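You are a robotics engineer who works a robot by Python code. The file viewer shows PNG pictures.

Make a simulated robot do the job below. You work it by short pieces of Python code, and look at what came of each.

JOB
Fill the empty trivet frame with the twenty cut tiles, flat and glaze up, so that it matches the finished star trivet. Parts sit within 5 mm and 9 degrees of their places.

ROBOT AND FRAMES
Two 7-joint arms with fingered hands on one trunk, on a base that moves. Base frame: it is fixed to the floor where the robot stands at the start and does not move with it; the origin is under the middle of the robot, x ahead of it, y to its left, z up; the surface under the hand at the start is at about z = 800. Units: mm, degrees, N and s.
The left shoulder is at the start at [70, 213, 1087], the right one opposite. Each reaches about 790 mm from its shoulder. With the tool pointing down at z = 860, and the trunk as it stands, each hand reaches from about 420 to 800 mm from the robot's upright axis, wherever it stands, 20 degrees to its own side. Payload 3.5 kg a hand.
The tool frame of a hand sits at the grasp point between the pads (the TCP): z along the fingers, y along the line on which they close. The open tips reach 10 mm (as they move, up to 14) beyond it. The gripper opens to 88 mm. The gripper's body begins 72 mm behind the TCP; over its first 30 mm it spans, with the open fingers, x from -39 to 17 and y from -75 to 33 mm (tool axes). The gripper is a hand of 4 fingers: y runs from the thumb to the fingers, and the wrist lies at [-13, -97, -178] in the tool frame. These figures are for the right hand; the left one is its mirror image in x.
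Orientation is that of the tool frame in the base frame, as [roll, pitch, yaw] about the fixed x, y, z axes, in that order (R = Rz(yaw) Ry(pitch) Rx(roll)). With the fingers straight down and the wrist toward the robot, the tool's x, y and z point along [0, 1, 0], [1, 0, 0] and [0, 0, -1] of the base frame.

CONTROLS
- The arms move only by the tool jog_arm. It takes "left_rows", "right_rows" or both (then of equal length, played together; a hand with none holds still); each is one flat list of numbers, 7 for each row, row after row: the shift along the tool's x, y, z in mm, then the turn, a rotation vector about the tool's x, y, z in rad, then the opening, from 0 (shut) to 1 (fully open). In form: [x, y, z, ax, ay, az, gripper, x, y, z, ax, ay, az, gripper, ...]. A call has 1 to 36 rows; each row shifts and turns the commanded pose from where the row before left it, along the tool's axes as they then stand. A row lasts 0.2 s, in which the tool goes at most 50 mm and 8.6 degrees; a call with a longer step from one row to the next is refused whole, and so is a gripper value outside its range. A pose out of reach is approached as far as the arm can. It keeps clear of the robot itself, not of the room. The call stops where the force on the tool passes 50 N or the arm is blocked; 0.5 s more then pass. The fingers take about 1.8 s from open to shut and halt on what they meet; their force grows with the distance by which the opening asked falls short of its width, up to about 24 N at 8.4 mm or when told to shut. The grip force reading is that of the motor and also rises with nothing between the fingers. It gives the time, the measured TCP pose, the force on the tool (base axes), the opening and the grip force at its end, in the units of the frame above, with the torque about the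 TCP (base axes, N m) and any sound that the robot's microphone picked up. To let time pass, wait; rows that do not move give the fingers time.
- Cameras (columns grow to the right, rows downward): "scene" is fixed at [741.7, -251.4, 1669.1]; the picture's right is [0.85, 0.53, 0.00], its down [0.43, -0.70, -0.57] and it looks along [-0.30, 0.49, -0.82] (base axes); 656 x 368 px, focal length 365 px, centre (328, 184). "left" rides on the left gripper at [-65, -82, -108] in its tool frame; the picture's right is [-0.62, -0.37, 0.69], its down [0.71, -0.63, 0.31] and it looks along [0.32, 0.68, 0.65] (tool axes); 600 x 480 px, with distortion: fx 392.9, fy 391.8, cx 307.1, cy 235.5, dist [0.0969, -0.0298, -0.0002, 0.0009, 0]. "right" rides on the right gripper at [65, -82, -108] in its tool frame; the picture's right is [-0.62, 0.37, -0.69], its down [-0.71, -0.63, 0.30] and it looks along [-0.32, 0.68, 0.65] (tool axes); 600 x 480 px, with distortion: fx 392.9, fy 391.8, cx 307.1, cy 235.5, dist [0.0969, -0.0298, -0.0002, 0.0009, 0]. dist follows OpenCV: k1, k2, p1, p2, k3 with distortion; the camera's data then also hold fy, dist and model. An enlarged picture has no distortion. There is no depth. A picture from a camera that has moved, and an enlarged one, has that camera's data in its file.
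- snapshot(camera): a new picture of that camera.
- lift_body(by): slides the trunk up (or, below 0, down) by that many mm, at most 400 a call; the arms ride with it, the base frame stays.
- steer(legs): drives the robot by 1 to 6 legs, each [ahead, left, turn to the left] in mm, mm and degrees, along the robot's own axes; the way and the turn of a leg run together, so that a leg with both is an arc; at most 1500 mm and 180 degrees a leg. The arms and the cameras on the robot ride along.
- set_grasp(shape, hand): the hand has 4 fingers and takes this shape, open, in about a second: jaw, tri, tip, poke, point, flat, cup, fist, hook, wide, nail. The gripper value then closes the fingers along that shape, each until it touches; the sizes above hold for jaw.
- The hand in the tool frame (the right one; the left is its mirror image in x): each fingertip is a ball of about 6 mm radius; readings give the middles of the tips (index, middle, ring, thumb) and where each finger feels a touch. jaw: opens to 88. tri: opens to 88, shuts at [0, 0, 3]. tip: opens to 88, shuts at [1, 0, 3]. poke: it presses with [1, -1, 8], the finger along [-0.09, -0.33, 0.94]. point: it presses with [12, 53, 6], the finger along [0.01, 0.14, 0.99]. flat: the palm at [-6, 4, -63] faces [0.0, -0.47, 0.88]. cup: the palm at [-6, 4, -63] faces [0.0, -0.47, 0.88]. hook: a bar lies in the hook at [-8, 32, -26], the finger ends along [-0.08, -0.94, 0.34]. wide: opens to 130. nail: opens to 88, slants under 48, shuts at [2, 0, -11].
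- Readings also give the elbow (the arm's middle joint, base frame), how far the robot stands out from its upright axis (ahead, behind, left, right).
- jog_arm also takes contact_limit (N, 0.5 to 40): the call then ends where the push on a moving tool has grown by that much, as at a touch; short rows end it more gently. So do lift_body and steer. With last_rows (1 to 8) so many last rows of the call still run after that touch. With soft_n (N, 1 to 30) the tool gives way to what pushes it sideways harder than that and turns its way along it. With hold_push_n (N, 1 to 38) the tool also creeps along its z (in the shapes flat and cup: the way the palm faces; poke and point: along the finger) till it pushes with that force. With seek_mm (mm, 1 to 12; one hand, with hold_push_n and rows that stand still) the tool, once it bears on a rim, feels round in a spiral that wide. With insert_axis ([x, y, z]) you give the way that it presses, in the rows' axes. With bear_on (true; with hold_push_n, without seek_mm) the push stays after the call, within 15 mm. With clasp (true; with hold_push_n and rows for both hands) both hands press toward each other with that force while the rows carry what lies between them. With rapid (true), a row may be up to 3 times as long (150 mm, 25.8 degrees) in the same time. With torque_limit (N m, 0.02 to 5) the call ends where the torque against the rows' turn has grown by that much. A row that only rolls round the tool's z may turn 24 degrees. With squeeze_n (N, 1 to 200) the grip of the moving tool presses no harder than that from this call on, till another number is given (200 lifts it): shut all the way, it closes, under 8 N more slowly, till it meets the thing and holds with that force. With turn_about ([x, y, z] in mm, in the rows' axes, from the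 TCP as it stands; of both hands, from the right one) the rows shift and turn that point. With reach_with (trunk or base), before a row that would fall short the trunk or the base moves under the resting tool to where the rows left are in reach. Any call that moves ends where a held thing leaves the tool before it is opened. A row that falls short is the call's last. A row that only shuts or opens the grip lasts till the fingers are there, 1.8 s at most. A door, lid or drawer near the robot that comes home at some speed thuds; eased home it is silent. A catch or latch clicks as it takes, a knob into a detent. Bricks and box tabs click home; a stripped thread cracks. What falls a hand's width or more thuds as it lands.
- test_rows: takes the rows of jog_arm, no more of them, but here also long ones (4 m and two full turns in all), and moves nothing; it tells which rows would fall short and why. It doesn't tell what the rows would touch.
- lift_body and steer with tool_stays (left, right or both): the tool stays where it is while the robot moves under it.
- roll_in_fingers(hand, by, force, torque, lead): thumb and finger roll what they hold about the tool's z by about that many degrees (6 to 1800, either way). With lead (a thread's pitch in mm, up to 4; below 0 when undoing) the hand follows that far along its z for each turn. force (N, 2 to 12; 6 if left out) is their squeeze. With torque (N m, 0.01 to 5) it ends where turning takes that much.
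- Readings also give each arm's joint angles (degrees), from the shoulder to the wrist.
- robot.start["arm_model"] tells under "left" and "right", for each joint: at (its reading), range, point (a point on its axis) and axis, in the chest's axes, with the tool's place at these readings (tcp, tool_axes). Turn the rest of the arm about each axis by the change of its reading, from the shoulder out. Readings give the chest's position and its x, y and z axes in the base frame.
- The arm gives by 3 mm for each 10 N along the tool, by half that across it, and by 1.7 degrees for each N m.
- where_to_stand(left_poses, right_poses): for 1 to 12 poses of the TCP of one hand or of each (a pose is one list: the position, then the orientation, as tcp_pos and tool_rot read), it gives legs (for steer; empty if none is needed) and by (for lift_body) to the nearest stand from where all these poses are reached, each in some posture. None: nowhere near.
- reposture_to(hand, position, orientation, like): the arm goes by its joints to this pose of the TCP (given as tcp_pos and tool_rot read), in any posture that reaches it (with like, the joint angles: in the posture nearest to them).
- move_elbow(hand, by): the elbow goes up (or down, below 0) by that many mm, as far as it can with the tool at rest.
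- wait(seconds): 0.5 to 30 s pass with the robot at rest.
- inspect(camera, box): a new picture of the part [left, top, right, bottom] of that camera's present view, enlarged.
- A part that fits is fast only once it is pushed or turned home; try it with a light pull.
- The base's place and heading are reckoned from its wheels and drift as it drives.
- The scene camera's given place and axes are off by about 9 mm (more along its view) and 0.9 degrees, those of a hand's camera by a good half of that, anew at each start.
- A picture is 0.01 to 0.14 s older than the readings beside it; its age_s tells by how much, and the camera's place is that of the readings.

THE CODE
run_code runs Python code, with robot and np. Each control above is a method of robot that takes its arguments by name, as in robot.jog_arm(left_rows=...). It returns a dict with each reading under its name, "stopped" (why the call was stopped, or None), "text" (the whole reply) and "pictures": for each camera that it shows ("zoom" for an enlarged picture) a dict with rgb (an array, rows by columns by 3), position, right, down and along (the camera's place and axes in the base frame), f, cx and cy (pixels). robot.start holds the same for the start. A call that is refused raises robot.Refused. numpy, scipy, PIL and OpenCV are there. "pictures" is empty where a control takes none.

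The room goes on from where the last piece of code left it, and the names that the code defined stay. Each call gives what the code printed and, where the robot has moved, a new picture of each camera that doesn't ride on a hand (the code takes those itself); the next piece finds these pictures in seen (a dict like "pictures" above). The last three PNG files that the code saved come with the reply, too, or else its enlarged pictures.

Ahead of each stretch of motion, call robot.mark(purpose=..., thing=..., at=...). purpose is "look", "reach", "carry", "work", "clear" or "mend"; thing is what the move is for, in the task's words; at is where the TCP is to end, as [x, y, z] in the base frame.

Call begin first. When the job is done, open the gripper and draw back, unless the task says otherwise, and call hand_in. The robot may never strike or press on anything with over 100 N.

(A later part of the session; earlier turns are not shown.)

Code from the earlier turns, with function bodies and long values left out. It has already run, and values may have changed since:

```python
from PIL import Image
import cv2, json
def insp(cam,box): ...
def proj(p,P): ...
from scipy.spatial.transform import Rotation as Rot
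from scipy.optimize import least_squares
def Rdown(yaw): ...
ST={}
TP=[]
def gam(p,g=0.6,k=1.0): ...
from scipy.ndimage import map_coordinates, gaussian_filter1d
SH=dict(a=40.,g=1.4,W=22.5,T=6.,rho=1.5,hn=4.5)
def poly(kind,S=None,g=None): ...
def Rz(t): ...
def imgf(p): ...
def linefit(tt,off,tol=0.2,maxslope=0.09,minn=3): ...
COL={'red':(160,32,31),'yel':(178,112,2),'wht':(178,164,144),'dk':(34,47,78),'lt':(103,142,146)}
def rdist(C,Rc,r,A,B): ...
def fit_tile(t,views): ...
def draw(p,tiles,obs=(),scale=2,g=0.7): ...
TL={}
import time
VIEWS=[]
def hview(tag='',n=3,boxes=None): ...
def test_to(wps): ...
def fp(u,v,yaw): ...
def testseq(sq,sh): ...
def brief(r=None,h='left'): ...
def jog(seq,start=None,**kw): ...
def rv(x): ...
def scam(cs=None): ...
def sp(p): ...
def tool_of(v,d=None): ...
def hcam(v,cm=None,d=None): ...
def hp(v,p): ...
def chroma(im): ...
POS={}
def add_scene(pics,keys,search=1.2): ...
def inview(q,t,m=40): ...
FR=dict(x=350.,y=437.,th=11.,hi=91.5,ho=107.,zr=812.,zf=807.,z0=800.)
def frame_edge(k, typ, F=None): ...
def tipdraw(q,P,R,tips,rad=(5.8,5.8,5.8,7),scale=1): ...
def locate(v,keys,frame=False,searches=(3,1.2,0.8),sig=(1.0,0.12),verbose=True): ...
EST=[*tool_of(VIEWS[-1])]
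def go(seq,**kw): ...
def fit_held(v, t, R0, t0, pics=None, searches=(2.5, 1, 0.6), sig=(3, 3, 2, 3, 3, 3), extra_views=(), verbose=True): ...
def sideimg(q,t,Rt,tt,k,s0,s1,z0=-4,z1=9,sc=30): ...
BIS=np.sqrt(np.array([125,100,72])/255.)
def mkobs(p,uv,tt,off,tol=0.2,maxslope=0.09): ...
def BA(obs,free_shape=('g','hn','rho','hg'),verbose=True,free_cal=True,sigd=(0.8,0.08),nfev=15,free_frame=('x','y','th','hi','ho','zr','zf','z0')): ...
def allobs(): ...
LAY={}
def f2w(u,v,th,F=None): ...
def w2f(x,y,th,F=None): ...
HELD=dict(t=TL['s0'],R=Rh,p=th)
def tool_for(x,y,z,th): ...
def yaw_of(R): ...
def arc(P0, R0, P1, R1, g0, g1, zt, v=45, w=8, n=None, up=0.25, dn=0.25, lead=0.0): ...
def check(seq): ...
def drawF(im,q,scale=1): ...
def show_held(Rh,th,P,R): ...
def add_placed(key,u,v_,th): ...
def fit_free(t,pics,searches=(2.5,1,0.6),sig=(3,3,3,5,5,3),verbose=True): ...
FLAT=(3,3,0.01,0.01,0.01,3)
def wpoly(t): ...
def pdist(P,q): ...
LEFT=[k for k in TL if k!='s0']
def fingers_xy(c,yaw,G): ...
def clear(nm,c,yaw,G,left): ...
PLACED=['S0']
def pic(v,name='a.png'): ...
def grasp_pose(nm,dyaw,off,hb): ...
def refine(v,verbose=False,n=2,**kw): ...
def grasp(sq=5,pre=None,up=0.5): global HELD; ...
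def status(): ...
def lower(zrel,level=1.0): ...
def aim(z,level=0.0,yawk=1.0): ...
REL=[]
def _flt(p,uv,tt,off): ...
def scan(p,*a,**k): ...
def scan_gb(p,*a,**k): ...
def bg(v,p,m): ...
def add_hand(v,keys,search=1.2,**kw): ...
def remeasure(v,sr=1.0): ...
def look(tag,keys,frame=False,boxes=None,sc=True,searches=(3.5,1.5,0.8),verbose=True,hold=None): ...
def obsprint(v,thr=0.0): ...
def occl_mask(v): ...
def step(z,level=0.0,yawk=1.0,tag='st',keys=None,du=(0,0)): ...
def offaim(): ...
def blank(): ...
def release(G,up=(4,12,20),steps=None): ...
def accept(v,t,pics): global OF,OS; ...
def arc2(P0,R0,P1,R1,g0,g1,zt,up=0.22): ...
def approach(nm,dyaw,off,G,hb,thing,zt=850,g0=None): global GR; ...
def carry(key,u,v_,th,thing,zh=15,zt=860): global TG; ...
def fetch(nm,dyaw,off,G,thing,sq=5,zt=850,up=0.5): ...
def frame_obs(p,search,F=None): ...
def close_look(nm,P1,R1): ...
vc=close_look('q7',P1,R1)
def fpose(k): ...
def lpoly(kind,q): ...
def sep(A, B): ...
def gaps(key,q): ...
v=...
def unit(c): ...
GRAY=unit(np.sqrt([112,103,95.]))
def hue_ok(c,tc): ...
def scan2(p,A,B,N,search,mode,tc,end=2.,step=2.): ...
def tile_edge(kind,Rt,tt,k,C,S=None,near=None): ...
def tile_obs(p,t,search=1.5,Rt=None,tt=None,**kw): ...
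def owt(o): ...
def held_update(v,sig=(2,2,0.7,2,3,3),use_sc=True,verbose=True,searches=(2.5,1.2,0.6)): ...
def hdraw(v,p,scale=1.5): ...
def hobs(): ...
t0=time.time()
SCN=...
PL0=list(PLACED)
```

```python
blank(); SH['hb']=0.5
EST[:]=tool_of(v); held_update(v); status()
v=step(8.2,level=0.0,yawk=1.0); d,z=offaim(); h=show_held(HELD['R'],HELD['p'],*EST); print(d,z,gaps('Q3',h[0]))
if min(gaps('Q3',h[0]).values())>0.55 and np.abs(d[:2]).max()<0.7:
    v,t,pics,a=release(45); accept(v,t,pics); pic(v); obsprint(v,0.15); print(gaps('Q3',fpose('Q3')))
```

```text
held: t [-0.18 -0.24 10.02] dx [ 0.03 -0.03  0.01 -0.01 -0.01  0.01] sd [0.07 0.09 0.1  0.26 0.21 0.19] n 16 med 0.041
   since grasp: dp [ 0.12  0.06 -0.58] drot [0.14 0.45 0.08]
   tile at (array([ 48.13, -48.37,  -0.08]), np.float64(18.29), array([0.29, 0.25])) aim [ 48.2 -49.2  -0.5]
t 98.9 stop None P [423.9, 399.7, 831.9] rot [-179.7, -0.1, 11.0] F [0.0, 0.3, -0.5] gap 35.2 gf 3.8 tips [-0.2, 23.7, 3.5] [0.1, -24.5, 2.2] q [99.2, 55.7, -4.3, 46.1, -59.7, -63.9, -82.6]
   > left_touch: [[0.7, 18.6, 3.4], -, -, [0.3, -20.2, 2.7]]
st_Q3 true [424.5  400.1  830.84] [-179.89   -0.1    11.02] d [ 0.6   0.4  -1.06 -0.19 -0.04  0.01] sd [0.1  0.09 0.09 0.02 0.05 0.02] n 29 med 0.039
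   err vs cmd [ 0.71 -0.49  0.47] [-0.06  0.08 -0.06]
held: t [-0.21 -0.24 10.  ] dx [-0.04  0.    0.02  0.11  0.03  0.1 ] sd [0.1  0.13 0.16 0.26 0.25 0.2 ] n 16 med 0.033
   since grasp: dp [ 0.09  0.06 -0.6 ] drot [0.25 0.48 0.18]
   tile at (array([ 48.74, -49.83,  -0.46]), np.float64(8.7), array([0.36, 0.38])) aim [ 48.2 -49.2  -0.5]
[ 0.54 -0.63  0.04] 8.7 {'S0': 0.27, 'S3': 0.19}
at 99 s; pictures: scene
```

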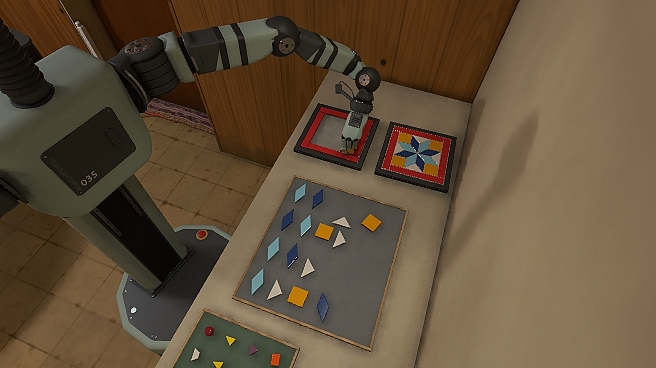

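```python
blank()
v=step(7.6,level=0.0,yawk=0.0); d,z=offaim(); h=show_held(HELD['R'],HELD['p'],*EST); print(d,z,gaps('Q3',h[0]))
if min(gaps('Q3',h[0]).values())>0.15 and np.abs(d[:2]).max()<0.8:
    v,t,pics,a=release(45); accept(v,t,pics); pic(v); obsprint(v,0.15); print(gaps('Q3',fpose('Q3')))
```

```text
t 99.8 stop None P [424.1, 399.9, 831.1] rot [-179.8, -0.1, 11.0] F [-0.6, 0.4, 0.2] gap 35.4 gf 4.0 tips [-0.2, 23.7, 3.5] [0.1, -24.5, 2.2] q [99.1, 55.9, -4.3, 46.1, -59.7, -63.9, -82.8]
   > left_touch: [[-1.1, 18.7, 4.6], -, -, [-0.2, -20.3, 1.6]]
st_Q3 true [423.1  400.5  830.35] [-179.93   -0.14   11.  ] d [-1.    0.6  -0.75 -0.12 -0.07 -0.  ] sd [0.1  0.09 0.09 0.02 0.05 0.02] n 27 med 0.054
   err vs cmd [-0.74 -0.1   0.61] [-0.03 -0.05 -0.02]
held: t [-0.26 -0.22  9.84] dx [-0.05 -0.02  0.15  0.09  0.1   0.07] sd [0.08 0.09 0.11 0.25 0.22 0.2 ] n 15 med 0.039
   since grasp: dp [ 0.04  0.08 -0.76] drot [0.34 0.58 0.25]
   tile at (array([ 47.41, -49.17,  -0.41]), np.float64(8.37), array([0.41, 0.44])) aim [ 48.2 -49.2  -0.5]
[-0.79  0.03  0.09] 8.37 {'S0': 1.62, 'S3': 0.82}
t 102.1 stop None P [424.3, 399.4, 850.9] rot [-179.7, -0.1, 11.0] F [0.9, 0.2, -0.2] gap 45.2 gf 0.0 tips [0.3, 28.9, 3.1] [-0.9, -29.7, 2.0] q [104.4, 55.2, -9.3, 48.2, -62.4, -63.7, -80.2]
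rel_Q3 true [423.72 400.08 850.49] [-179.9    -0.07   10.95] d [-0.58  0.68 -0.41 -0.2  -0.01 -0.05] sd [0.08 0.06 0.08 0.02 0.03 0.02] n 39 med 0.047
   err vs cmd [ 0.62 -0.42  0.13] [ 0.01  0.08 -0.05]
Q3 uvth [ 48.36 -49.38  -0.14] dz,tilt [-0.81  1.24 -0.8 ] sd [0.06 0.12 0.09 0.69 0.32 0.24] n 9 med 0.023
Q3 uvth [ 47.96 -48.67  -0.74] dz,tilt [-0.  0.  0.] sd [0.04 0.06 0.01 0.01 0.01 0.2 ] n 9 med 0.029
   refined [423.8  399.99 850.55] d [-0.5   0.59 -0.35 -0.17 -0.01 -0.05] med 0.031 max 0.38
   rests at [ 47.98 -48.66  -0.71] shift on release [ 0.57  0.51 -0.3 ]
[('t9', 1, 0, 4, [-0.2, -0.1]), ('d16', 1, 0, 16, [0.17, 0.0]), ('d16', 2, 0, 17, [0.26, 0.38]), ('d16', 1, 0, 12, [0.2, 0.1])]
{'S0': 0.95, 'S3': 1.38}
at 102 s; pictures: scene, a.png
```

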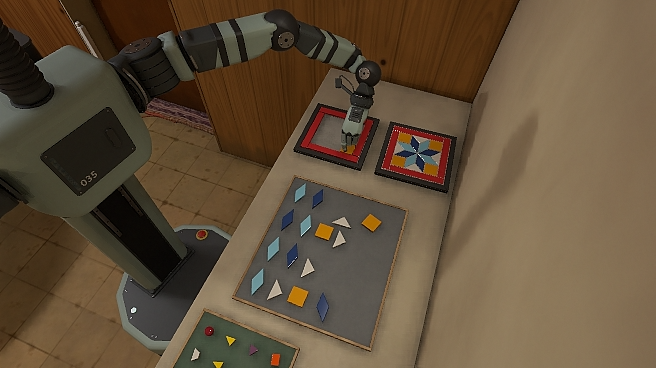

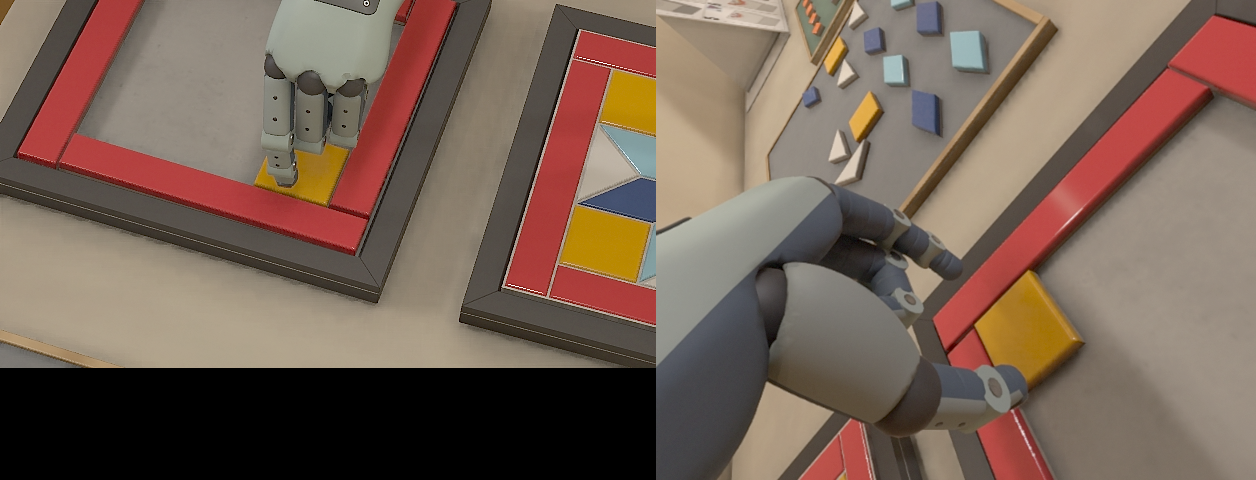

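```python
blank()
from scipy.optimize import minimize
NOM={k:np.array([L['u'],L['v'],L['th']]) for k,L in LAY.items()}
ADJ=[]
ks=list(LAY)
for i,a in enumerate(ks):
    for b in ks[i+1:]:
        A=lpoly(LAY[a]['kind'],NOM[a]); B_=lpoly(LAY[b]['kind'],NOM[b])
        for ia in range(len(A)):
            for ib in range(len(B_)):
                a0,a1,b0,b1=A[ia],A[(ia+1)%len(A)],B_[ib],B_[(ib+1)%len(B_)]; ea=unit(a1-a0); eb=unit(b1-b0); n=np.array([ea[1],-ea[0]])
                if ea@eb<-0.999 and 0<(b0-a0)@n<1.6:
                    s0,s1=sorted([(b0-a0)@ea,(b1-a0)@ea]); La=np.linalg.norm(a1-a0)
                    if min(s1,La)-max(s0,0)>5: ADJ.append((a,ia,b,ib) if La>=s1-s0 else (b,ib,a,ia))
print(len(ADJ))
def edge_gaps(Q):
    PP={k:lpoly(LAY[k]['kind'],Q[k]) for k in Q}; out=[]
    for a,ia,b,ib in ADJ:
        A,B_=PP[a],PP[b]; a0=A[ia]; e=unit(A[(ia+1)%len(A)]-a0); n=np.array([e[1],-e[0]])
        out.append(((B_[ib]-a0)@n,(B_[(ib+1)%len(B_)]-a0)@n))
    return np.array(out)
def canon(k,q):
    q=np.array(q,float); per={'sq':90,'rh':180,'st':180,'tr':360}[LAY[k]['kind']]; q[2]=NOM[k][2]+(q[2]-NOM[k][2]+per/2)%per-per/2; return q
def plan(key,verbose=True,bias=0.25):
    free=[k for k in LAY if k not in PLACED or k==key]; fixed={k:canon(k,fpose(k)) for k in PLACED if k!=key}
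    act=np.array([a in free or b in free for a,_,b,_ in ADJ]); now=np.array([(a==key and b in fixed) or (b==key and a in fixed) for a,_,b,_ in ADJ])
    def Qof(x): Q=dict(fixed); Q.update({k:NOM[k]+d for k,d in zip(free,x.reshape(-1,3))}); return Q
    def f(x): g=edge_gaps(Qof(x)); return np.r_[np.exp(-(g[act]+np.where(now,bias,0)[act,None]-1.2)/0.6).ravel(),x*0.03]
    s_=least_squares(f,np.zeros(3*len(free))); Q=Qof(s_.x); g=edge_gaps(Q)
    if verbose: print('plan',key,Q[key].round(2),'off nominal',(Q[key]-NOM[key]).round(2),gaps(key,Q[key]),'tightest later',[(ADJ[i][0],ADJ[i][2],round(g[i].min(),2)) for i in np.argsort(np.where(act&~now,g.min(1),9))[:3] if act[i] and not now[i]])
    return Q[key]
SHIFT=np.array([0.2,-0.4,-0.25])  # mean shift on release: tool x, tool y, degrees
def carry_to(key,yaw_want,thing,**kw):
    q=plan(key); per={'sq':90,'rh':180,'st':180,'tr':360}[LAY[key]['kind']]
    best=None
    for j in range(-4,5):
        th_=q[2]+j*per; y_=yaw_of(Rz(th_+FR['th'])@HELD['R'].T)
        if abs(th_)<=360 and (best is None or abs((y_-yaw_want+180)%360-180)<best[0]): best=(abs((y_-yaw_want+180)%360-180),th_,y_)
    d=(Rz(-FR['th'])@Rdown(best[2]))[:2,:2]@SHIFT[:2]
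    v=carry(key,q[0]-d[0],q[1]-d[1],best[1]-SHIFT[2],thing,zh=17,**kw)
    if v is None: return None
    TG['final']=np.array([q[0],q[1],best[1]]); TG['shift']=np.r_[d,SHIFT[2]]
    refine(v,n=1); held_update(v); status(); return v
def fetch(nm,dyaw,off,G,thing,sq=4,zt=850,up=0.3):
    v=approach(nm,dyaw,off,G,10.3,thing,zt=zt)
    if v is None: return None
    refine(v,n=2)
    P1,R1=grasp(sq=sq,up=up); return close_look(nm,P1,R1)
def offaim():
    h=show_held(HELD['R'],HELD['p'],*EST); d=h[0]-np.array([TG['u'],TG['v'],TG['th']]); d[2]=(d[2]+45)%90-45
    g=gaps(TG['key'],h[0]+TG.get('shift',0)); print('   off aim',d.round(2),'z',h[1],'gaps expected',g); return d,h[1],min(g.values()) if g else 9
vc=fetch('q11',-90,(0.0,0.6),44.5,'second yellow square'); hobs()
if ST['left_gripper_force']>2:
    v=carry_to('Q2',-78,'second yellow square'); hobs()
    v=step(7.8,level=0.0,yawk=1.0); d,z,g=offaim()
```

```text
40
t 105.7 stop None P [507.9, 126.4, 830.4] rot [179.9, 0.0, 9.9] F [0.6, -1.0, -0.4] gap 45.2 gf 0.1 tips [0.3, 28.9, 3.1] [-0.9, -29.7, 2.0] q [110.7, 13.3, -16.9, 80.5, -54.1, -24.0, -72.8]
hov_q11 true [508.93 126.45 830.42] [179.93  -0.16  10.06] d [ 1.03  0.05  0.02  0.06 -0.15  0.16] sd [0.03 0.05 0.06 0.02 0.03 0.01] n 59 med 0.028
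   err vs cmd [-0.2   0.63 -1.03] [-0.04 -0.17 -0.12]
   refined [508.78 126.49 830.45] d [ 0.88  0.09  0.05  0.04 -0.06  0.14] med 0.021 max 0.2
t 108.8 stop None P [508.5, 124.0, 817.8] rot [179.9, 0.0, 10.4] F [-0.2, -1.1, 1.7] gap 36.8 gf 3.8 tips [-0.4, 23.7, 3.5] [-0.3, -24.3, 1.9] q [108.7, 13.5, -16.1, 79.3, -53.6, -23.1, -72.8]
   > left_mean force: [-0.03, -0.24, 1.74]
   > left_touch: [[0.1, 22.4, 6.4], -, -, [-0.3, -19.0, 1.7]]
   > a touch in row 8; it went on from row 9
held: t [ 1.13  1.17 10.2 ] dx [ 1.13 -1.77  0.4   0.14 -0.26 -0.54] sd [0.2  0.32 0.32 0.47 0.35 0.31] n 7 med 0.046
   since grasp: dp [ 1.13  1.77 -0.4 ] drot [ 0.14 -0.26 -0.54]
[(0, 0, 11, [-0.02, -0.06]), (2, 2, 17, [-0.0, -0.09]), (2, 3, 17, [0.06, 0.04]), (3, 0, 14, [-0.03, 0.05]), (2, 2, 17, [0.01, -0.07]), (2, 3, 17, [0.07, 0.05]), (3, 0, 8, [-0.04, 0.01])]
plan Q2 [-46.6  -46.84 178.76] off nominal [ 1.68  1.44 -1.24] {'S2': 2.96, 'S3': 1.96} tightest later [('Q0', 'L1', np.float64(1.74)), ('Q1', 'D1', np.float64(1.81)), ('S0', 'Q0', np.float64(1.83))]
yaw -79.9 -> -78.8 rows 16
t 112.9 stop None P [328.7, 380.5, 838.6] rot [-179.9, 0.0, 11.3] F [0.4, -0.6, -0.5] gap 35.6 gf 4.3 tips [-0.4, 23.7, 3.5] [-0.4, -24.0, 3.1] q [117.0, 46.3, -44.3, 78.1, -69.3, -42.2, -96.7]
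   > left_touch: [[0.1, 19.3, 3.2], -, -, [0.5, -19.9, 3.2]]
hov_Q2 true [328.4  382.55 838.24] [-179.94    0.08   11.46] d [-0.3   2.05 -0.36 -0.05  0.07  0.16] sd [0.09 0.12 0.14 0.02 0.04 0.01] n 21 med 0.027
   err vs cmd [-0.43 -1.95 -1.28] [ 0.23 -0.14  0.26]
   refined [328.43 382.3  838.23] d [-0.27  1.8  -0.37 -0.05  0.05  0.15] med 0.031 max 0.13
held: t [0.39 0.43 9.67] dx [-0.75  0.74  0.53 -0.52  1.44  0.35] sd [0.07 0.09 0.11 0.28 0.22 0.2 ] n 17 med 0.036
   since grasp: dp [ 0.39  1.03 -0.93] drot [-0.37  1.18 -0.19]
   tile at (array([-48.21, -48.43,  -0.4 ]), np.float64(16.2), array([-0.31,  1.24])) aim [-46.81 -47.24  -0.99]
[(0, 0, 9, [0.01, 0.03]), (1, 2, 6, [-0.05, 0.01]), (1, 3, 6, [0.04, 0.04]), (2, 2, 17, [0.02, 0.01]), (2, 3, 17, [-0.05, -0.02]), (3, 0, 14, [0.03, -0.04]), (2, 2, 4, [0.12, 0.12]), (2, 3, 4, [-0.0, 0.03]), (0, 0, 8, [0.01, 0.02]), (1, 2, 6, [0.04, -0.07]), (1, 3, 6, [0.05, 0.05]), (2, 2, 17, [0.02, 0.05]), (2, 3, 17, [-0.03, -0.01]), (3, 0, 8, [0.03, 0.01]), (0, 2, 10, [0.93, 0.93]), (3, 2, 5, [-0.01, 0.07]), (3, 3, 4, [-0.19, -0.64])]
t 113.8 stop None P [331.5, 385.0, 831.2] rot [-179.9, 0.2, 10.9] F [-0.1, 0.6, 0.1] gap 35.6 gf 4.4 tips [-0.4, 23.7, 3.5] [-0.4, -24.0, 3.1] q [115.1, 47.4, -42.1, 75.9, -68.8, -42.8, -96.5]
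   > left_touch: [[-0.1, 19.8, 3.3], -, -, [0.2, -19.2, 2.6]]
st_Q2 true [330.14 384.63 830.76] [-179.93    0.18   10.94] d [-1.36 -0.37 -0.44 -0.03 -0.03  0.04] sd [0.15 0.26 0.23 0.03 0.09 0.02] n 20 med 0.02
   err vs cmd [0.56 0.88 0.93] [-0.02  0.12  0.09]
held: t [0.48 0.69 9.99] dx [ 0.1  -0.25 -0.32 -0.22 -0.12  0.07] sd [0.08 0.09 0.11 0.27 0.23 0.2 ] n 17 med 0.032
   since grasp: dp [ 0.48  1.29 -0.61] drot [-0.59  1.06 -0.11]
   tile at (array([-46.  , -46.75,  -0.83]), np.float64(8.41), array([-0.52,  1.24])) aim [-46.81 -47.24  -0.99]
   off aim [0.81 0.49 0.16] z 8.41 gaps expected {'S2': 3.82, 'S3': 2.52}
at 114 s; pictures: scene
```

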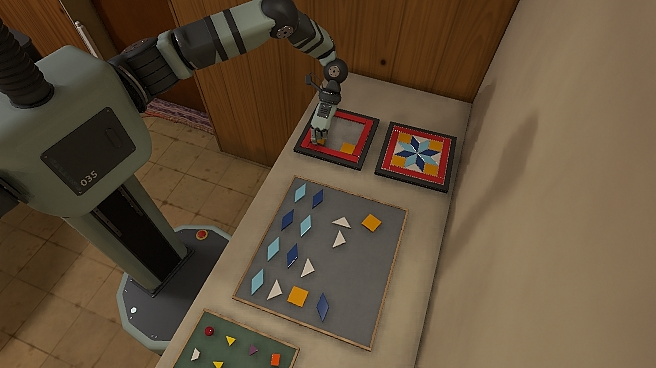

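```python
g=edge_gaps(NOM); print(g.min(),g.max()); print([(a,ia,b,ib) for a,ia,b,ib in ADJ][:14])
from collections import Counter
print(Counter(''.join(sorted(a[0]+b[0])) for a,_,b,_ in ADJ))
print({k:canon(k,fpose(k)).round(2) for k in PLACED}); print(NOM['Q2'],NOM['Q3'])
```

```text
1.1620102272520134 1.1622183692892363
[('S0', 1, 'Q0', 0), ('S0', 1, 'T0', 1), ('S0', 1, 'S1', 2), ('S3', 1, 'S0', 2), ('S0', 1, 'Q3', 1), ('Q0', 3, 'D0', 0), ('S1', 1, 'Q0', 1), ('Q0', 2, 'L1', 3), ('D0', 3, 'T0', 2), ('L0', 0, 'T0', 0), ('D0', 2, 'L0', 1), ('L1', 2, 'D0', 1), ('Q3', 2, 'L0', 3), ('L0', 2, 'D3', 1)]
Counter({'QS': 8, 'DL': 8, 'ST': 4, 'SS': 4, 'DQ': 4, 'LQ': 4, 'DT': 4, 'LT': 4})
{'S0': array([79.27, 11.49, 89.63]), 'S2': array([-79.53, -11.8 , 269.7 ]), 'S3': array([ 10.42, -79.49, 359.35]), 'S1': array([-10.84,  80.38, 180.13]), 'Q3': array([ 47.96, -48.7 , 269.27])}
[-48.28427125 -48.28427125 180.        ] [ 48.28427125 -48.28427125 270.        ]
at 114 s; pictures: none, as the robot has not moved
```

```python
def plan(key,verbose=True,bias=0.25,dbg=False):
    free=[k for k in LAY if k not in PLACED or k==key]; fixed={k:canon(k,fpose(k)) for k in PLACED if k!=key}
    act=np.array([a in free or b in free for a,_,b,_ in ADJ]); now=np.array([(a==key and b in fixed) or (b==key and a in fixed) for a,_,b,_ in ADJ])
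    def Qof(x): Q=dict(fixed); Q.update({k:NOM[k]+d for k,d in zip(free,x.reshape(-1,3))}); return Q
    def f(x): g=edge_gaps(Qof(x)); return np.r_[np.exp(-(g[act]+np.where(now,bias,0)[act,None]-1.2)/0.6).ravel(),x*0.03]
    s_=least_squares(f,np.zeros(3*len(free))); Q=Qof(s_.x); g=edge_gaps(Q)
    if dbg: print({k:(Q[k]-NOM[k]).round(1).tolist() for k in free}); print([(a,b,x.round(1).tolist()) for (a,_,b,_),x in zip(ADJ,g)])
    return Q[key]
plan('Q2',dbg=True)
```

```text
{'Q0': [-0.6, -0.1, -0.9], 'T0': [-1.3, 34.4, 0.4], 'D0': [-25.3, -12.4, 22.6], 'L0': [34.1, 1.0, 8.9], 'Q1': [1.0, -0.5, -0.9], 'T1': [-28.9, -0.1, 1.0], 'D1': [7.7, -26.8, 11.6], 'L1': [-1.9, 27.4, 11.5], 'Q2': [1.7, 1.4, -1.2], 'T2': [0.7, -33.1, 0.4], 'D2': [28.8, 10.1, 14.9], 'L2': [-32.3, -2.3, 11.7], 'T3': [37.1, 0.8, 0.1], 'D3': [-9.6, 30.4, 15.8], 'L3': [5.5, -34.4, 15.3]}
[('S0', 'Q0', [2.2, 1.8]), ('S0', 'T0', [2.2, 3.0]), ('S0', 'S1', [1.3, 1.5]), ('S3', 'S0', [2.6, 2.7]), ('S0', 'Q3', [1.2, 1.0]), ('Q0', 'D0', [2.1, 17.4]), ('S1', 'Q0', [2.8, 2.2]), ('Q0', 'L1', [1.7, 9.9]), ('D0', 'T0', [16.7, 2.4]), ('L0', 'T0', [7.8, 2.2]), ('D0', 'L0', [11.1, 2.1]), ('L1', 'D0', [2.2, 9.6]), ('Q3', 'L0', [2.1, 8.5]), ('L0', 'D3', [2.3, 6.8]), ('S1', 'Q1', [3.0, 2.3]), ('S1', 'T1', [2.0, 2.7]), ('S1', 'S2', [3.0, 2.8]), ('Q1', 'D1', [1.8, 10.1]), ('S2', 'Q1', [2.3, 1.9]), ('Q1', 'L2', [2.3, 10.7]), ('D1', 'T1', [9.0, 2.0]), ('L1', 'T1', [9.0, 2.0]), ('D1', 'L1', [2.0, 2.0]), ('D1', 'L2', [2.1, 2.2]), ('S2', 'Q2', [3.6, 3.0]), ('S2', 'T2', [1.9, 2.6]), ('S2', 'S3', [1.3, 1.1]), ('Q2', 'D2', [2.1, 12.8]), ('S3', 'Q2', [2.4, 2.0]), ('Q2', 'L3', [4.4, 15.3]), ('D2', 'T2', [11.5, 2.0]), ('L2', 'T2', [9.5, 2.0]), ('D2', 'L2', [4.3, 2.2]), ('D2', 'L3', [2.1, 2.4]), ('S3', 'Q3', [1.4, 1.4]), ('S3', 'T3', [2.1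, 2.8]), ('Q3', 'D3', [2.3, 13.2]), ('D3', 'T3', [12.4, 2.2]), ('L3', 'T3', [12.1, 2.1]), ('L3', 'D3', [2.5, 2.8])]
at 114 s; pictures: none, as the robot has not moved
```

```python
blank()
def plan(key,verbose=True,bias=0.25):
    free=[k for k in LAY if k not in PLACED or k==key]; fixed={k:canon(k,fpose(k)) for k in PLACED if k!=key}
    act=np.array([a in free or b in free for a,_,b,_ in ADJ]); now=np.array([(a==key and b in fixed) or (b==key and a in fixed) for a,_,b,_ in ADJ])
    def Qof(x): Q=dict(fixed); Q.update({k:NOM[k]+d for k,d in zip(free,x.reshape(-1,3))}); return Q
    def f(x): g=edge_gaps(Qof(x)); return np.r_[np.exp(-(g[act]+np.where(now,bias,0)[act,None]-1.2)/0.6).ravel(),x*0.15]
    s_=least_squares(f,np.zeros(3*len(free)),bounds=(-2.4,2.4)); Q=Qof(s_.x); g=edge_gaps(Q)
    if verbose: print('plan',key,Q[key].round(2),'off nominal',(Q[key]-NOM[key]).round(2),gaps(key,Q[key]),'tightest later',[(ADJ[i][0],ADJ[i][2],round(float(g[i].min()),2)) for i in np.argsort(np.where(act&~now,g.min(1),9))[:3] if act[i] and not now[i]])
    return Q[key]
def retarget(bias=0.25):
    q=plan(TG['key'],bias=bias); per={'sq':90,'rh':180,'st':180,'tr':360}[LAY[TG['key']]['kind']]
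    th_=q[2]+np.round((TG['th']-q[2])/per)*per; TG['final']=np.array([q[0],q[1],th_]); TG['u'],TG['v'],TG['th']=TG['final']-TG['shift']
def hop(z,h=4,yawk=1.0,level=0.0):
    P1,R1=aim(z,level,yawk); P0,R0=EST
    go([(np.r_[(P0[:2]+P1[:2])/2,P0[2]+h*0.7],R1,0),(P1+[0,0,h+1],R1,0),(P1+[0,0,h*0.4],R1,0),(P1,R1,0),(P1,R1,0)])
    v=look('hop_'+TG['key'],PLACED+LEFT,frame=True,hold=True); v['skip']=True; held_update(v,sig=(1,1,1,1,1,2)); status(); return v
retarget(0.35)
v=hop(8.0); d,z,g=offaim()
```

```text
plan Q2 [-48.93 -47.98 179.56] off nominal [-0.65  0.3  -0.44] {'S2': 0.9, 'S3': 0.93} tightest later [('S0', 'Q0', 1.13), ('D1', 'L1', 1.14), ('S1', 'T1', 1.16)]
t 114.9 stop None P [327.6, 381.8, 830.9] rot [-180.0, 0.3, 11.3] F [-0.2, 0.2, 0.4] gap 35.6 gf 4.4 tips [-0.4, 23.7, 3.5] [-0.4, -24.0, 3.1] q [115.4, 46.9, -43.0, 77.4, -68.9, -41.8, -97.1]
   > left_touch: [[-1.6, 21.7, 4.4], -, -, [0.0, -18.7, 2.5]]
hop_Q2 true [326.74 382.33 830.27] [-179.97    0.25   11.46] d [-0.86  0.53 -0.63  0.04 -0.05  0.16] sd [0.16 0.26 0.24 0.03 0.09 0.02] n 18 med 0.015
   err vs cmd [-0.65 -0.06 -0.09] [-0.05  0.06 -0.11]
held: t [0.35 0.41 9.65] dx [-0.14  0.27  0.35  0.29  0.25 -0.  ] sd [0.09 0.11 0.13 0.27 0.25 0.21] n 17 med 0.028
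   since grasp: dp [ 0.35  1.01 -0.95] drot [-0.3   1.31 -0.12]
   tile at (array([-49.93, -48.05,  -0.31]), np.float64(8.26), array([-0.27,  1.55])) aim [-49.14 -48.38  -0.19]
   off aim [-0.79  0.33 -0.12] z 8.26 gaps expected {'S2': 0.07, 'S3': 1.29}
at 115 s; pictures: scene
```

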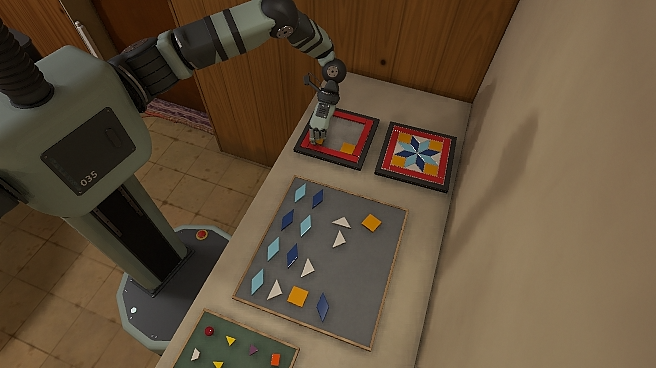

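```python
blank()
def step(z,level=0.0,yawk=1.0,tag='st',ov=0.5):
    P1,R1=aim(z,level,yawk); P0,R0=EST; dz=P0[2]-P1[2]; d=(P1-P0)[:2]; n=np.linalg.norm(d)
    P1[:2]=P0[:2]+d*max(n-ov,0.55*n)/max(n,1e-6); print('   side step',(P1-P0).round(2))
    seq=[(np.r_[(P0[:2]+P1[:2])/2,P0[2]-dz*0.2],R1,0),(P1+[0,0,dz*0.5],R1,0),(P1+[0,0,dz*0.15],R1,0),(P1,R1,0),(P1,R1,0)] if dz>3 else [(P1+[0,0,dz*0.5],R1,0),(P1,R1,0),(P1,R1,0)]
    go(seq); v=look(tag+'_'+TG['key'],PLACED+LEFT,frame=True,hold=True); v['skip']=True; held_update(v,sig=(1,1,0.5,1,1,2)); status(); return v
v=step(7.8,yawk=0.0); d,z,g=offaim()
if g>0.3 and np.abs(d[:2]).max()<0.8:
    v,t,pics,a=release(45); accept(v,t,pics); pic(v); obsprint(v,0.15); print(gaps('Q2',fpose('Q2')))
```

```text
side step [ 0.46 -0.09 -0.46]
t 115.8 stop None P [327.7, 381.7, 830.7] rot [-180.0, 0.3, 11.3] F [-0.1, 0.1, 1.9] gap 35.6 gf 4.3 tips [-0.4, 23.7, 3.5] [-0.4, -24.0, 3.1] q [115.3, 47.0, -42.9, 77.3, -68.9, -41.9, -97.0]
   > left_touch: [[-1.4, 21.6, 5.5], -, -, [-0.8, -18.6, 3.1]]
st_Q2 true [326.76 382.27 830.15] [-180.      0.24   11.46] d [-0.94  0.57 -0.55  0.01 -0.06  0.16] sd [0.16 0.26 0.24 0.03 0.09 0.02] n 18 med 0.016
   err vs cmd [-0.45  0.03  0.34] [-0.02 -0.01  0.  ]
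held: t [0.36 0.34 9.61] dx [ 0.01  0.07  0.04 -0.01 -0.08 -0.06] sd [0.08 0.1  0.12 0.27 0.24 0.2 ] n 17 med 0.02
   since grasp: dp [ 0.36  0.94 -0.99] drot [-0.31  1.23 -0.18]
   tile at (array([-49.91, -48.04,  -0.37]), np.float64(8.18), array([-0.31,  1.47])) aim [-49.14 -48.38  -0.19]
   off aim [-0.77  0.34 -0.18] z 8.18 gaps expected {'S2': 0.07, 'S3': 1.32}
at 116 s; pictures: scene
```

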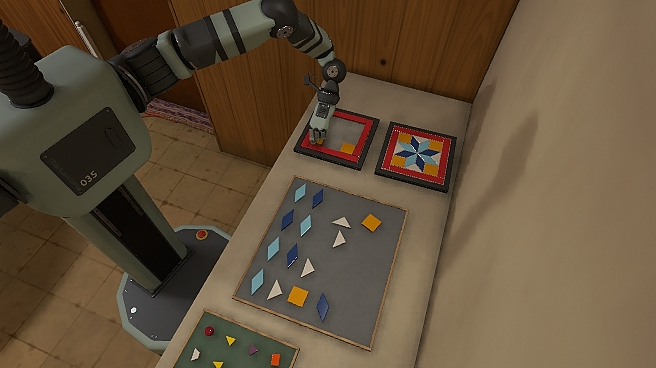

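```python
blank()
P,R=EST; go([(P+[0,0,1.0],R,0),(P+[0,0,1.7],R,0),(P+[0,0,1.7],R,0)])
v=look('up_Q2',PLACED+LEFT,frame=True,hold=True); v['skip']=True; held_update(v,sig=(1,1,0.5,1,1,2)); status(); d,z,g=offaim()
if g>0.3 and np.abs(d[:2]).max()<0.8:
    v,t,pics,a=release(45); accept(v,t,pics); pic(v); obsprint(v,0.15); print(gaps('Q2',fpose('Q2')))
```

```text
t 116.7 stop None P [327.4, 382.3, 832.1] rot [-179.9, 0.4, 11.3] F [1.2, 0.1, -0.3] gap 35.6 gf 4.0 tips [-0.4, 23.7, 3.5] [-0.4, -24.0, 3.1] q [115.6, 46.8, -43.2, 77.5, -68.9, -41.8, -97.0]
   > left_touch: [[0.3, 20.1, 3.2], -, -, [0.5, -18.3, 3.4]]
up_Q2 true [327.47 381.89 831.38] [-179.92    0.26   11.46] d [ 0.07 -0.41 -0.72  0.   -0.14  0.16] sd [0.11 0.16 0.17 0.03 0.05 0.02] n 20 med 0.018
   err vs cmd [ 0.71 -0.38 -0.47] [ 0.07  0.03 -0.  ]
held: t [0.47 0.52 9.82] dx [ 0.12 -0.17 -0.21 -0.13 -0.12 -0.04] sd [0.08 0.1  0.12 0.27 0.23 0.2 ] n 16 med 0.027
   since grasp: dp [ 0.47  1.12 -0.78] drot [-0.44  1.11 -0.21]
   tile at (array([-49.18, -48.72,  -0.4 ]), np.float64(9.21), array([-0.36,  1.37])) aim [-49.14 -48.38  -0.19]
   off aim [-0.04 -0.34 -0.21] z 9.21 gaps expected {'S2': 0.79, 'S3': 0.66}
t 119.0 stop None P [327.4, 380.6, 851.1] rot [-180.0, 0.3, 11.3] F [0.9, 0.1, -0.6] gap 44.7 gf 0.0 tips [-0.6, 27.7, 3.1] [-0.8, -28.7, 2.9] q [121.1, 46.0, -46.1, 80.1, -68.1, -44.1, -97.3]
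rel_Q2 true [326.79 382.42 851.44] [179.98   0.17  11.42] d [-0.61  1.82  0.34  0.01 -0.13  0.12] sd [0.07 0.08 0.12 0.02 0.03 0.01] n 28 med 0.03
   err vs cmd [-0.68  0.53  0.06] [-0.07 -0.1  -0.05]
Q2 uvth [-49.2  -48.61  -1.98] dz,tilt [-0.23 -1.65  1.45] sd [0.13 0.11 0.1  0.65 0.68 0.46] n 6 med 0.008
Q2 uvth [-49.43 -48.65  -1.1 ] dz,tilt [-0. -0.  0.] sd [0.09 0.06 0.01 0.01 0.01 0.34] n 6 med 0.03
   refined [326.83 382.24 851.44] d [-0.57  1.64  0.34  0.01 -0.12  0.11] med 0.03 max 0.22
   rests at [-49.44 -48.66  -1.09] shift on release [-0.26  0.06 -0.69]
[('d18', 2, 0, 5, [0.19, 0.17]), ('S2', 3, 0, 14, [0.08, -0.22])]
{'S2': 0.19, 'S3': 0.17}
at 119 s; pictures: scene, a.png
```

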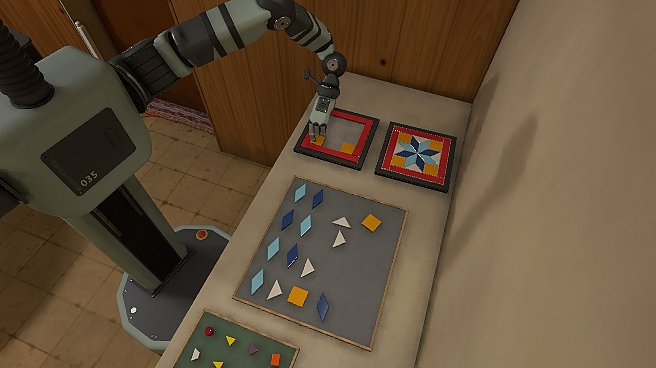

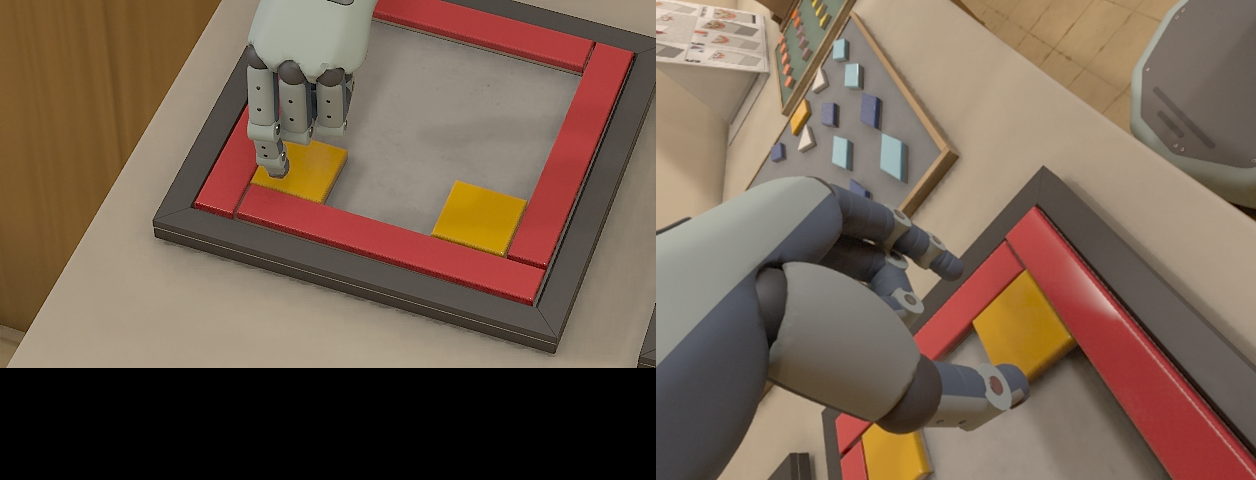

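```python
blank()
SHIFT=np.array([0.1,-0.3,-0.45])
def finish(G,gmin=0.4,dmax=0.75,z=9.2):
    v=step(z,yawk=1.0); d,zz,g=offaim()
    if not (g>gmin and np.hypot(*d[:2])<dmax and zz<10.3):
        v=step(min(max(zz,8.9),z),yawk=1.0 if abs(d[2])>0.5 else 0.0,ov=0.4); d,zz,g=offaim()
        if not (g>gmin*0.75 and np.hypot(*d[:2])<dmax*1.25): print('NOT RELEASED'); return v
    v,t,pics,a=release(G); pic(v)
    if a is not None and abs(a[2][2])<1.3 and np.abs(a[2][3:5]).max()<4:
        accept(v,t,pics); obsprint(v,0.2); print('   gaps',gaps(TG['key'],fpose(TG['key'])))
    else: print('CHECK THIS TILE')
    return v
def carry_to(key,yaw_want,thing,bias=0.25,**kw):
    q=plan(key,bias=bias); per={'sq':90,'rh':180,'st':180,'tr':360}[LAY[key]['kind']]; best=None
    for j in range(-4,5):
        th_=q[2]+j*per; y_=yaw_of(Rz(th_+FR['th'])@HELD['R'].T)
        if abs(th_)<=360 and (best is None or abs((y_-yaw_want+180)%360-180)<best[0]): best=(abs((y_-yaw_want+180)%360-180),th_,y_)
    d=(Rz(-FR['th'])@Rdown(best[2]))[:2,:2]@SHIFT[:2]
    v=carry(key,q[0]-d[0],q[1]-d[1],best[1]-SHIFT[2],thing,zh=18,**kw)
    if v is None: return None
    TG['final']=np.array([q[0],q[1],best[1]]); TG['shift']=np.r_[d,SHIFT[2]]
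    refine(v,n=1); held_update(v); status(); return v
_brief=brief
def brief(r=None,h='left'):
    tl=[l for l in ST['text'].split('\n') if l.startswith('left_touch') or l.startswith('a touch') or 'sound' in l or 'heard' in l or 'thud' in l]
    print('t',ST['clock'],ST['stopped'] or '','F',ST['left_ft_force'],'gap',ST['left_finger_gap'],'gf',ST['left_gripper_force'],' '.join(tl))
vc=fetch('q5',0,(0.0,0.3),45,'third yellow square')
if vc is not None and ST['left_gripper_force']>2:
    v=carry_to('Q0',11,'third yellow square',bias=0.3)
    if v is not None: v=finish(45)
```

```text
t 123.4  F [0.1, -0.8, -0.1] gap 44.7 gf 0.1 
hov_q5 true [602.79 215.   832.09] [-179.89   -0.15   80.43] d [-1.71  0.5   0.29 -0.05  0.02  0.03] sd [0.08 0.05 0.11 0.1  0.1  0.05] n 17 med 0.022
   err vs cmd [1.01 0.54 0.55] [ 0.16  0.08 -0.05]
   refined [602.9  214.96 832.03] d [-1.6   0.46  0.23 -0.02  0.01  0.02] med 0.021 max 0.07
t 126.2  F [-0.9, -0.6, 1.4] gap 35.8 gf 2.4 left_touch: [[-1.2, 20.1, 5.3], -, -, [-2.2, -25.3, 6.8]] a touch in row 8; it went on from row 9
held: t [ 0.8  -0.78 10.27] dx [-0.48  0.8   0.33  0.36 -0.08  0.36] sd [0.23 0.17 0.28 0.28 0.35 0.24] n 9 med 0.025
   since grasp: dp [ 0.8  -0.48 -0.33] drot [ 0.36 -0.08  0.36]
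plan Q0 [48.7  49.34 -0.14] off nominal [ 0.42  1.06 -0.14] {'S0': 0.89, 'S1': 1.17} tightest later [('S1', 'T1', 1.16), ('S2', 'T2', 1.17), ('S0', 'T0', 1.19)]
yaw -9.5 -> 11.6 rows 17
t 130.5  F [0.5, -1.2, 1.0] gap 33.1 gf 3.8 left_touch: [[0.1, 17.4, 2.5], -, -, [0.1, -20.5, 3.6]]
hov_Q0 true [404.49 495.94 837.78] [-179.9     0.84  101.41] d [ 0.29 -0.06  0.48 -0.04 -0.01 -0.09] sd [0.11 0.1  0.09 0.08 0.06 0.07] n 19 med 0.016
   err vs cmd [-0.79 -0.64 -2.83] [-0.48 -0.07 -0.19]
   refined [404.47 495.9  837.75] d [ 0.27 -0.1   0.45 -0.01 -0.01 -0.04] med 0.015 max 0.1
held: t [ 1.1  -0.93  9.88] dx [-0.15  0.31  0.38 -0.6   0.86  0.25] sd [0.06 0.07 0.08 0.17 0.22 0.18] n 15 med 0.019
   since grasp: dp [ 1.1  -0.63 -0.72] drot [-0.25  0.78  0.61]
   tile at (array([47.93, 48.95,  0.39]), np.float64(15.54), array([-1.05,  0.88])) aim [ 49.    49.24 360.31]
   side step [ 0.55  0.27 -6.34]
t 131.6  F [-0.2, -0.5, -0.4] gap 33.1 gf 3.9 left_touch: [[-0.4, 18.0, 3.2], -, -, [-0.2, -20.1, 3.5]]
st_Q0 true [405.34 495.84 831.98] [-179.92    0.82  101.42] d [ 0.24 -0.56  0.38 -0.02 -0.02 -0.08] sd [0.11 0.09 0.09 0.08 0.06 0.07] n 18 med 0.015
   err vs cmd [ 0.32 -0.33  0.57] [-0.01 -0.01  0.06]
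held: t [ 1.08 -0.95  9.85] dx [-0.02 -0.02  0.03 -0.03 -0.   -0.02] sd [0.06 0.07 0.08 0.16 0.21 0.17] n 16 med 0.022
   since grasp: dp [ 1.08 -0.65 -0.75] drot [-0.28  0.78  0.6 ]
   tile at (array([48.75, 48.7 ,  0.34]), np.float64(9.8), array([-1.09,  0.87])) aim [ 49.    49.24 360.31]
   off aim [-0.25 -0.54  0.03] z 9.8 gaps expected {'S0': 1.13, 'S1': 1.64}
t 134.3  F [0.1, -0.2, -0.4] gap 44.0 gf 0.2 
rel_Q0 true [404.48 495.61 851.72] [-179.96    0.83  101.45] d [-0.72 -0.19 -0.28 -0.04  0.03 -0.15] sd [0.07 0.1  0.07 0.07 0.06 0.05] n 26 med 0.022
   err vs cmd [-0.85 -0.23 -0.27] [-0.   -0.04  0.03]
Q0 uvth [48.94 48.41 -0.04] dz,tilt [-0.86  0.93 -0.44] sd [0.07 0.07 0.11 0.3  0.28 0.18] n 12 med 0.072
Q0 uvth [48.4  47.97 -0.03] dz,tilt [-0.  0.  0.] sd [0.04 0.04 0.01 0.01 0.01 0.16] n 12 med 0.016
   refined [404.58 495.53 851.71] d [-0.62 -0.27 -0.29  0.    0.03 -0.1 ] med 0.018 max 0.33
   rests at [48.39 47.92  0.  ] shift on release [-0.36 -0.78 -0.34]
[('S3', 1, 2, 4, [-0.01, -0.33])]
   gaps {'S0': 1.14, 'S1': 2.48}
at 134 s; pictures: scene, a.png
```

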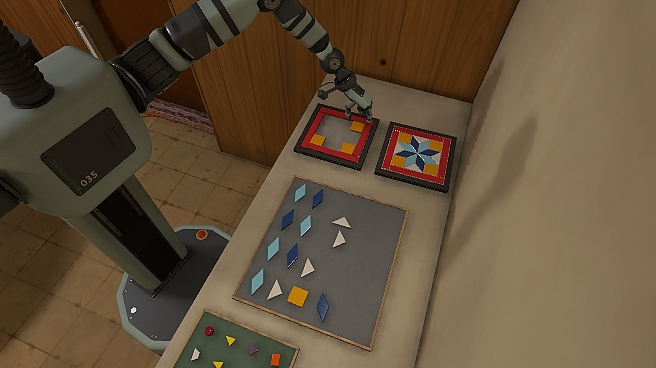

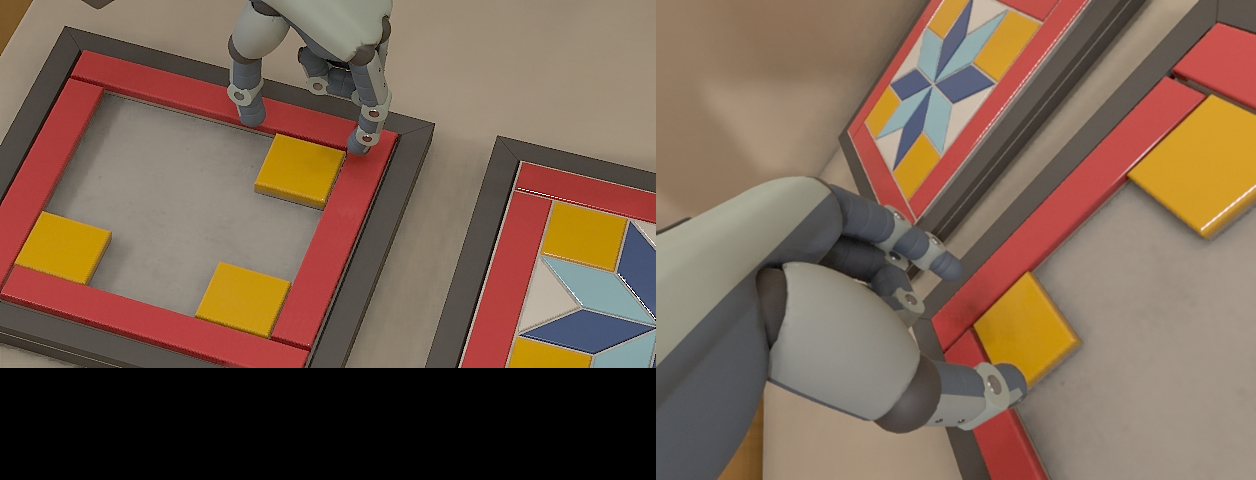

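```python
blank()
def fit_on(k,pics,sig=FLAT,searches=(1.2,0.7)):
    a=fit_free(POS[k],pics,sig=sig,searches=searches,verbose=False)
    if a is None: return None
    return (np.array(w2f(a[0][0],a[0][1],a[1]))-fpose(k)).round(2).tolist(),a[2][2].round(2),[(o['k'],o['near'],o['n'],o['res'].round(2).tolist()) for o in a[3]]
scp=[sp(insp('scene',b)) for b in ([283,98,393,160],[283,115,393,177])]
m=occl_mask(v); hps=[bg(v,p,m) for p in v['zs']]
for k in ('Q0','Q3','Q2'):
    print(k,'scene',fit_on(k,scp)); 
    if k!='Q2': print(k,'hand',fit_on(k,hps)[:2])
print(fit_on('Q0',hps+scp[:1],sig=(3,3,3,0.1,0.1,3)))
print([(o['k'],o['near'],o['n'],o['res'].round(2).tolist()) for o in REL[-1][2][3]])
hobs()
```

```text
Q0 scene ([0.18, 0.08, 0.58], np.float64(0.0), [(1, 0, 17, [0.04, -0.08]), (2, 0, 11, [-0.09, 0.2]), (1, 0, 17, [0.09, -0.04]), (2, 0, 10, [0.01, -0.04])])
Q0 hand ([-0.01, -0.01, 0.01], np.float64(-0.0))
Q3 scene ([0.62, -0.6, 0.2], np.float64(-0.0), [(1, 0, 16, [-0.08, -0.08]), (2, 0, 16, [-0.07, -0.04]), (1, 0, 16, [0.09, 0.07]), (2, 0, 16, [0.06, 0.05])])
Q3 hand ([0.02, -0.01, 0.16], np.float64(-0.0))
Q2 scene ([0.04, -0.75, 0.37], np.float64(-0.0), [(1, 0, 11, [-0.01, -0.02]), (2, 0, 17, [0.0, -0.03]), (1, 0, 10, [-0.04, 0.08]), (2, 0, 17, [0.03, -0.0])])
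([0.01, 0.02, 0.01], np.float64(-0.01), [(0, 0, 17, [0.0, 0.05]), (1, 0, 7, [-0.01, -0.01]), (2, 2, 11, [-0.0, -0.0]), (3, 2, 17, [0.01, -0.06]), (1, 0, 7, [-0.01, -0.01]), (2, 2, 11, [-0.0, 0.01]), (3, 2, 17, [0.0, -0.06]), (2, 2, 11, [0.01, 0.02]), (0, 0, 17, [0.01, 0.04]), (3, 2, 15, [0.01, -0.06]), (1, 0, 17, [-0.09, -0.06]), (2, 0, 10, [-0.02, 0.1])])
[(0, 0, 17, [-0.11, 0.12]), (1, 0, 7, [0.03, -0.0]), (2, 2, 11, [-0.08, 0.01]), (3, 2, 17, [0.03, -0.08]), (1, 0, 7, [0.03, -0.01]), (2, 2, 11, [-0.08, 0.01]), (3, 2, 17, [0.02, -0.08]), (2, 2, 11, [-0.07, 0.03]), (0, 0, 17, [-0.1, 0.11]), (3, 2, 15, [0.02, -0.08]), (1, 0, 17, [-0.14, -0.23]), (2, 0, 16, [0.19, 0.02])]
[(0, 0, 13, [0.02, -0.06]), (1, 0, 10, [-0.01, -0.01]), (2, 2, 6, [0.03, 0.01]), (2, 3, 7, [-0.09, -0.01]), (3, 2, 17, [-0.03, -0.03]), (3, 3, 16, [0.12, 0.1]), (1, 0, 10, [-0.0, -0.01]), (2, 2, 6, [0.05, 0.02]), (2, 3, 6, [-0.0, -0.02]), (0, 0, 7, [0.05, 0.0]), (3, 2, 17, [-0.02, -0.01]), (3, 3, 16, [0.13, 0.12]), (1, 0, 17, [0.01, 0.08]), (2, 0, 11, [-0.03, 0.0]), (3, 2, 17, [-0.0, 0.0]), (3, 3, 9, [0.05, 0.01])]
at 134 s; pictures: none, as the robot has not moved
```

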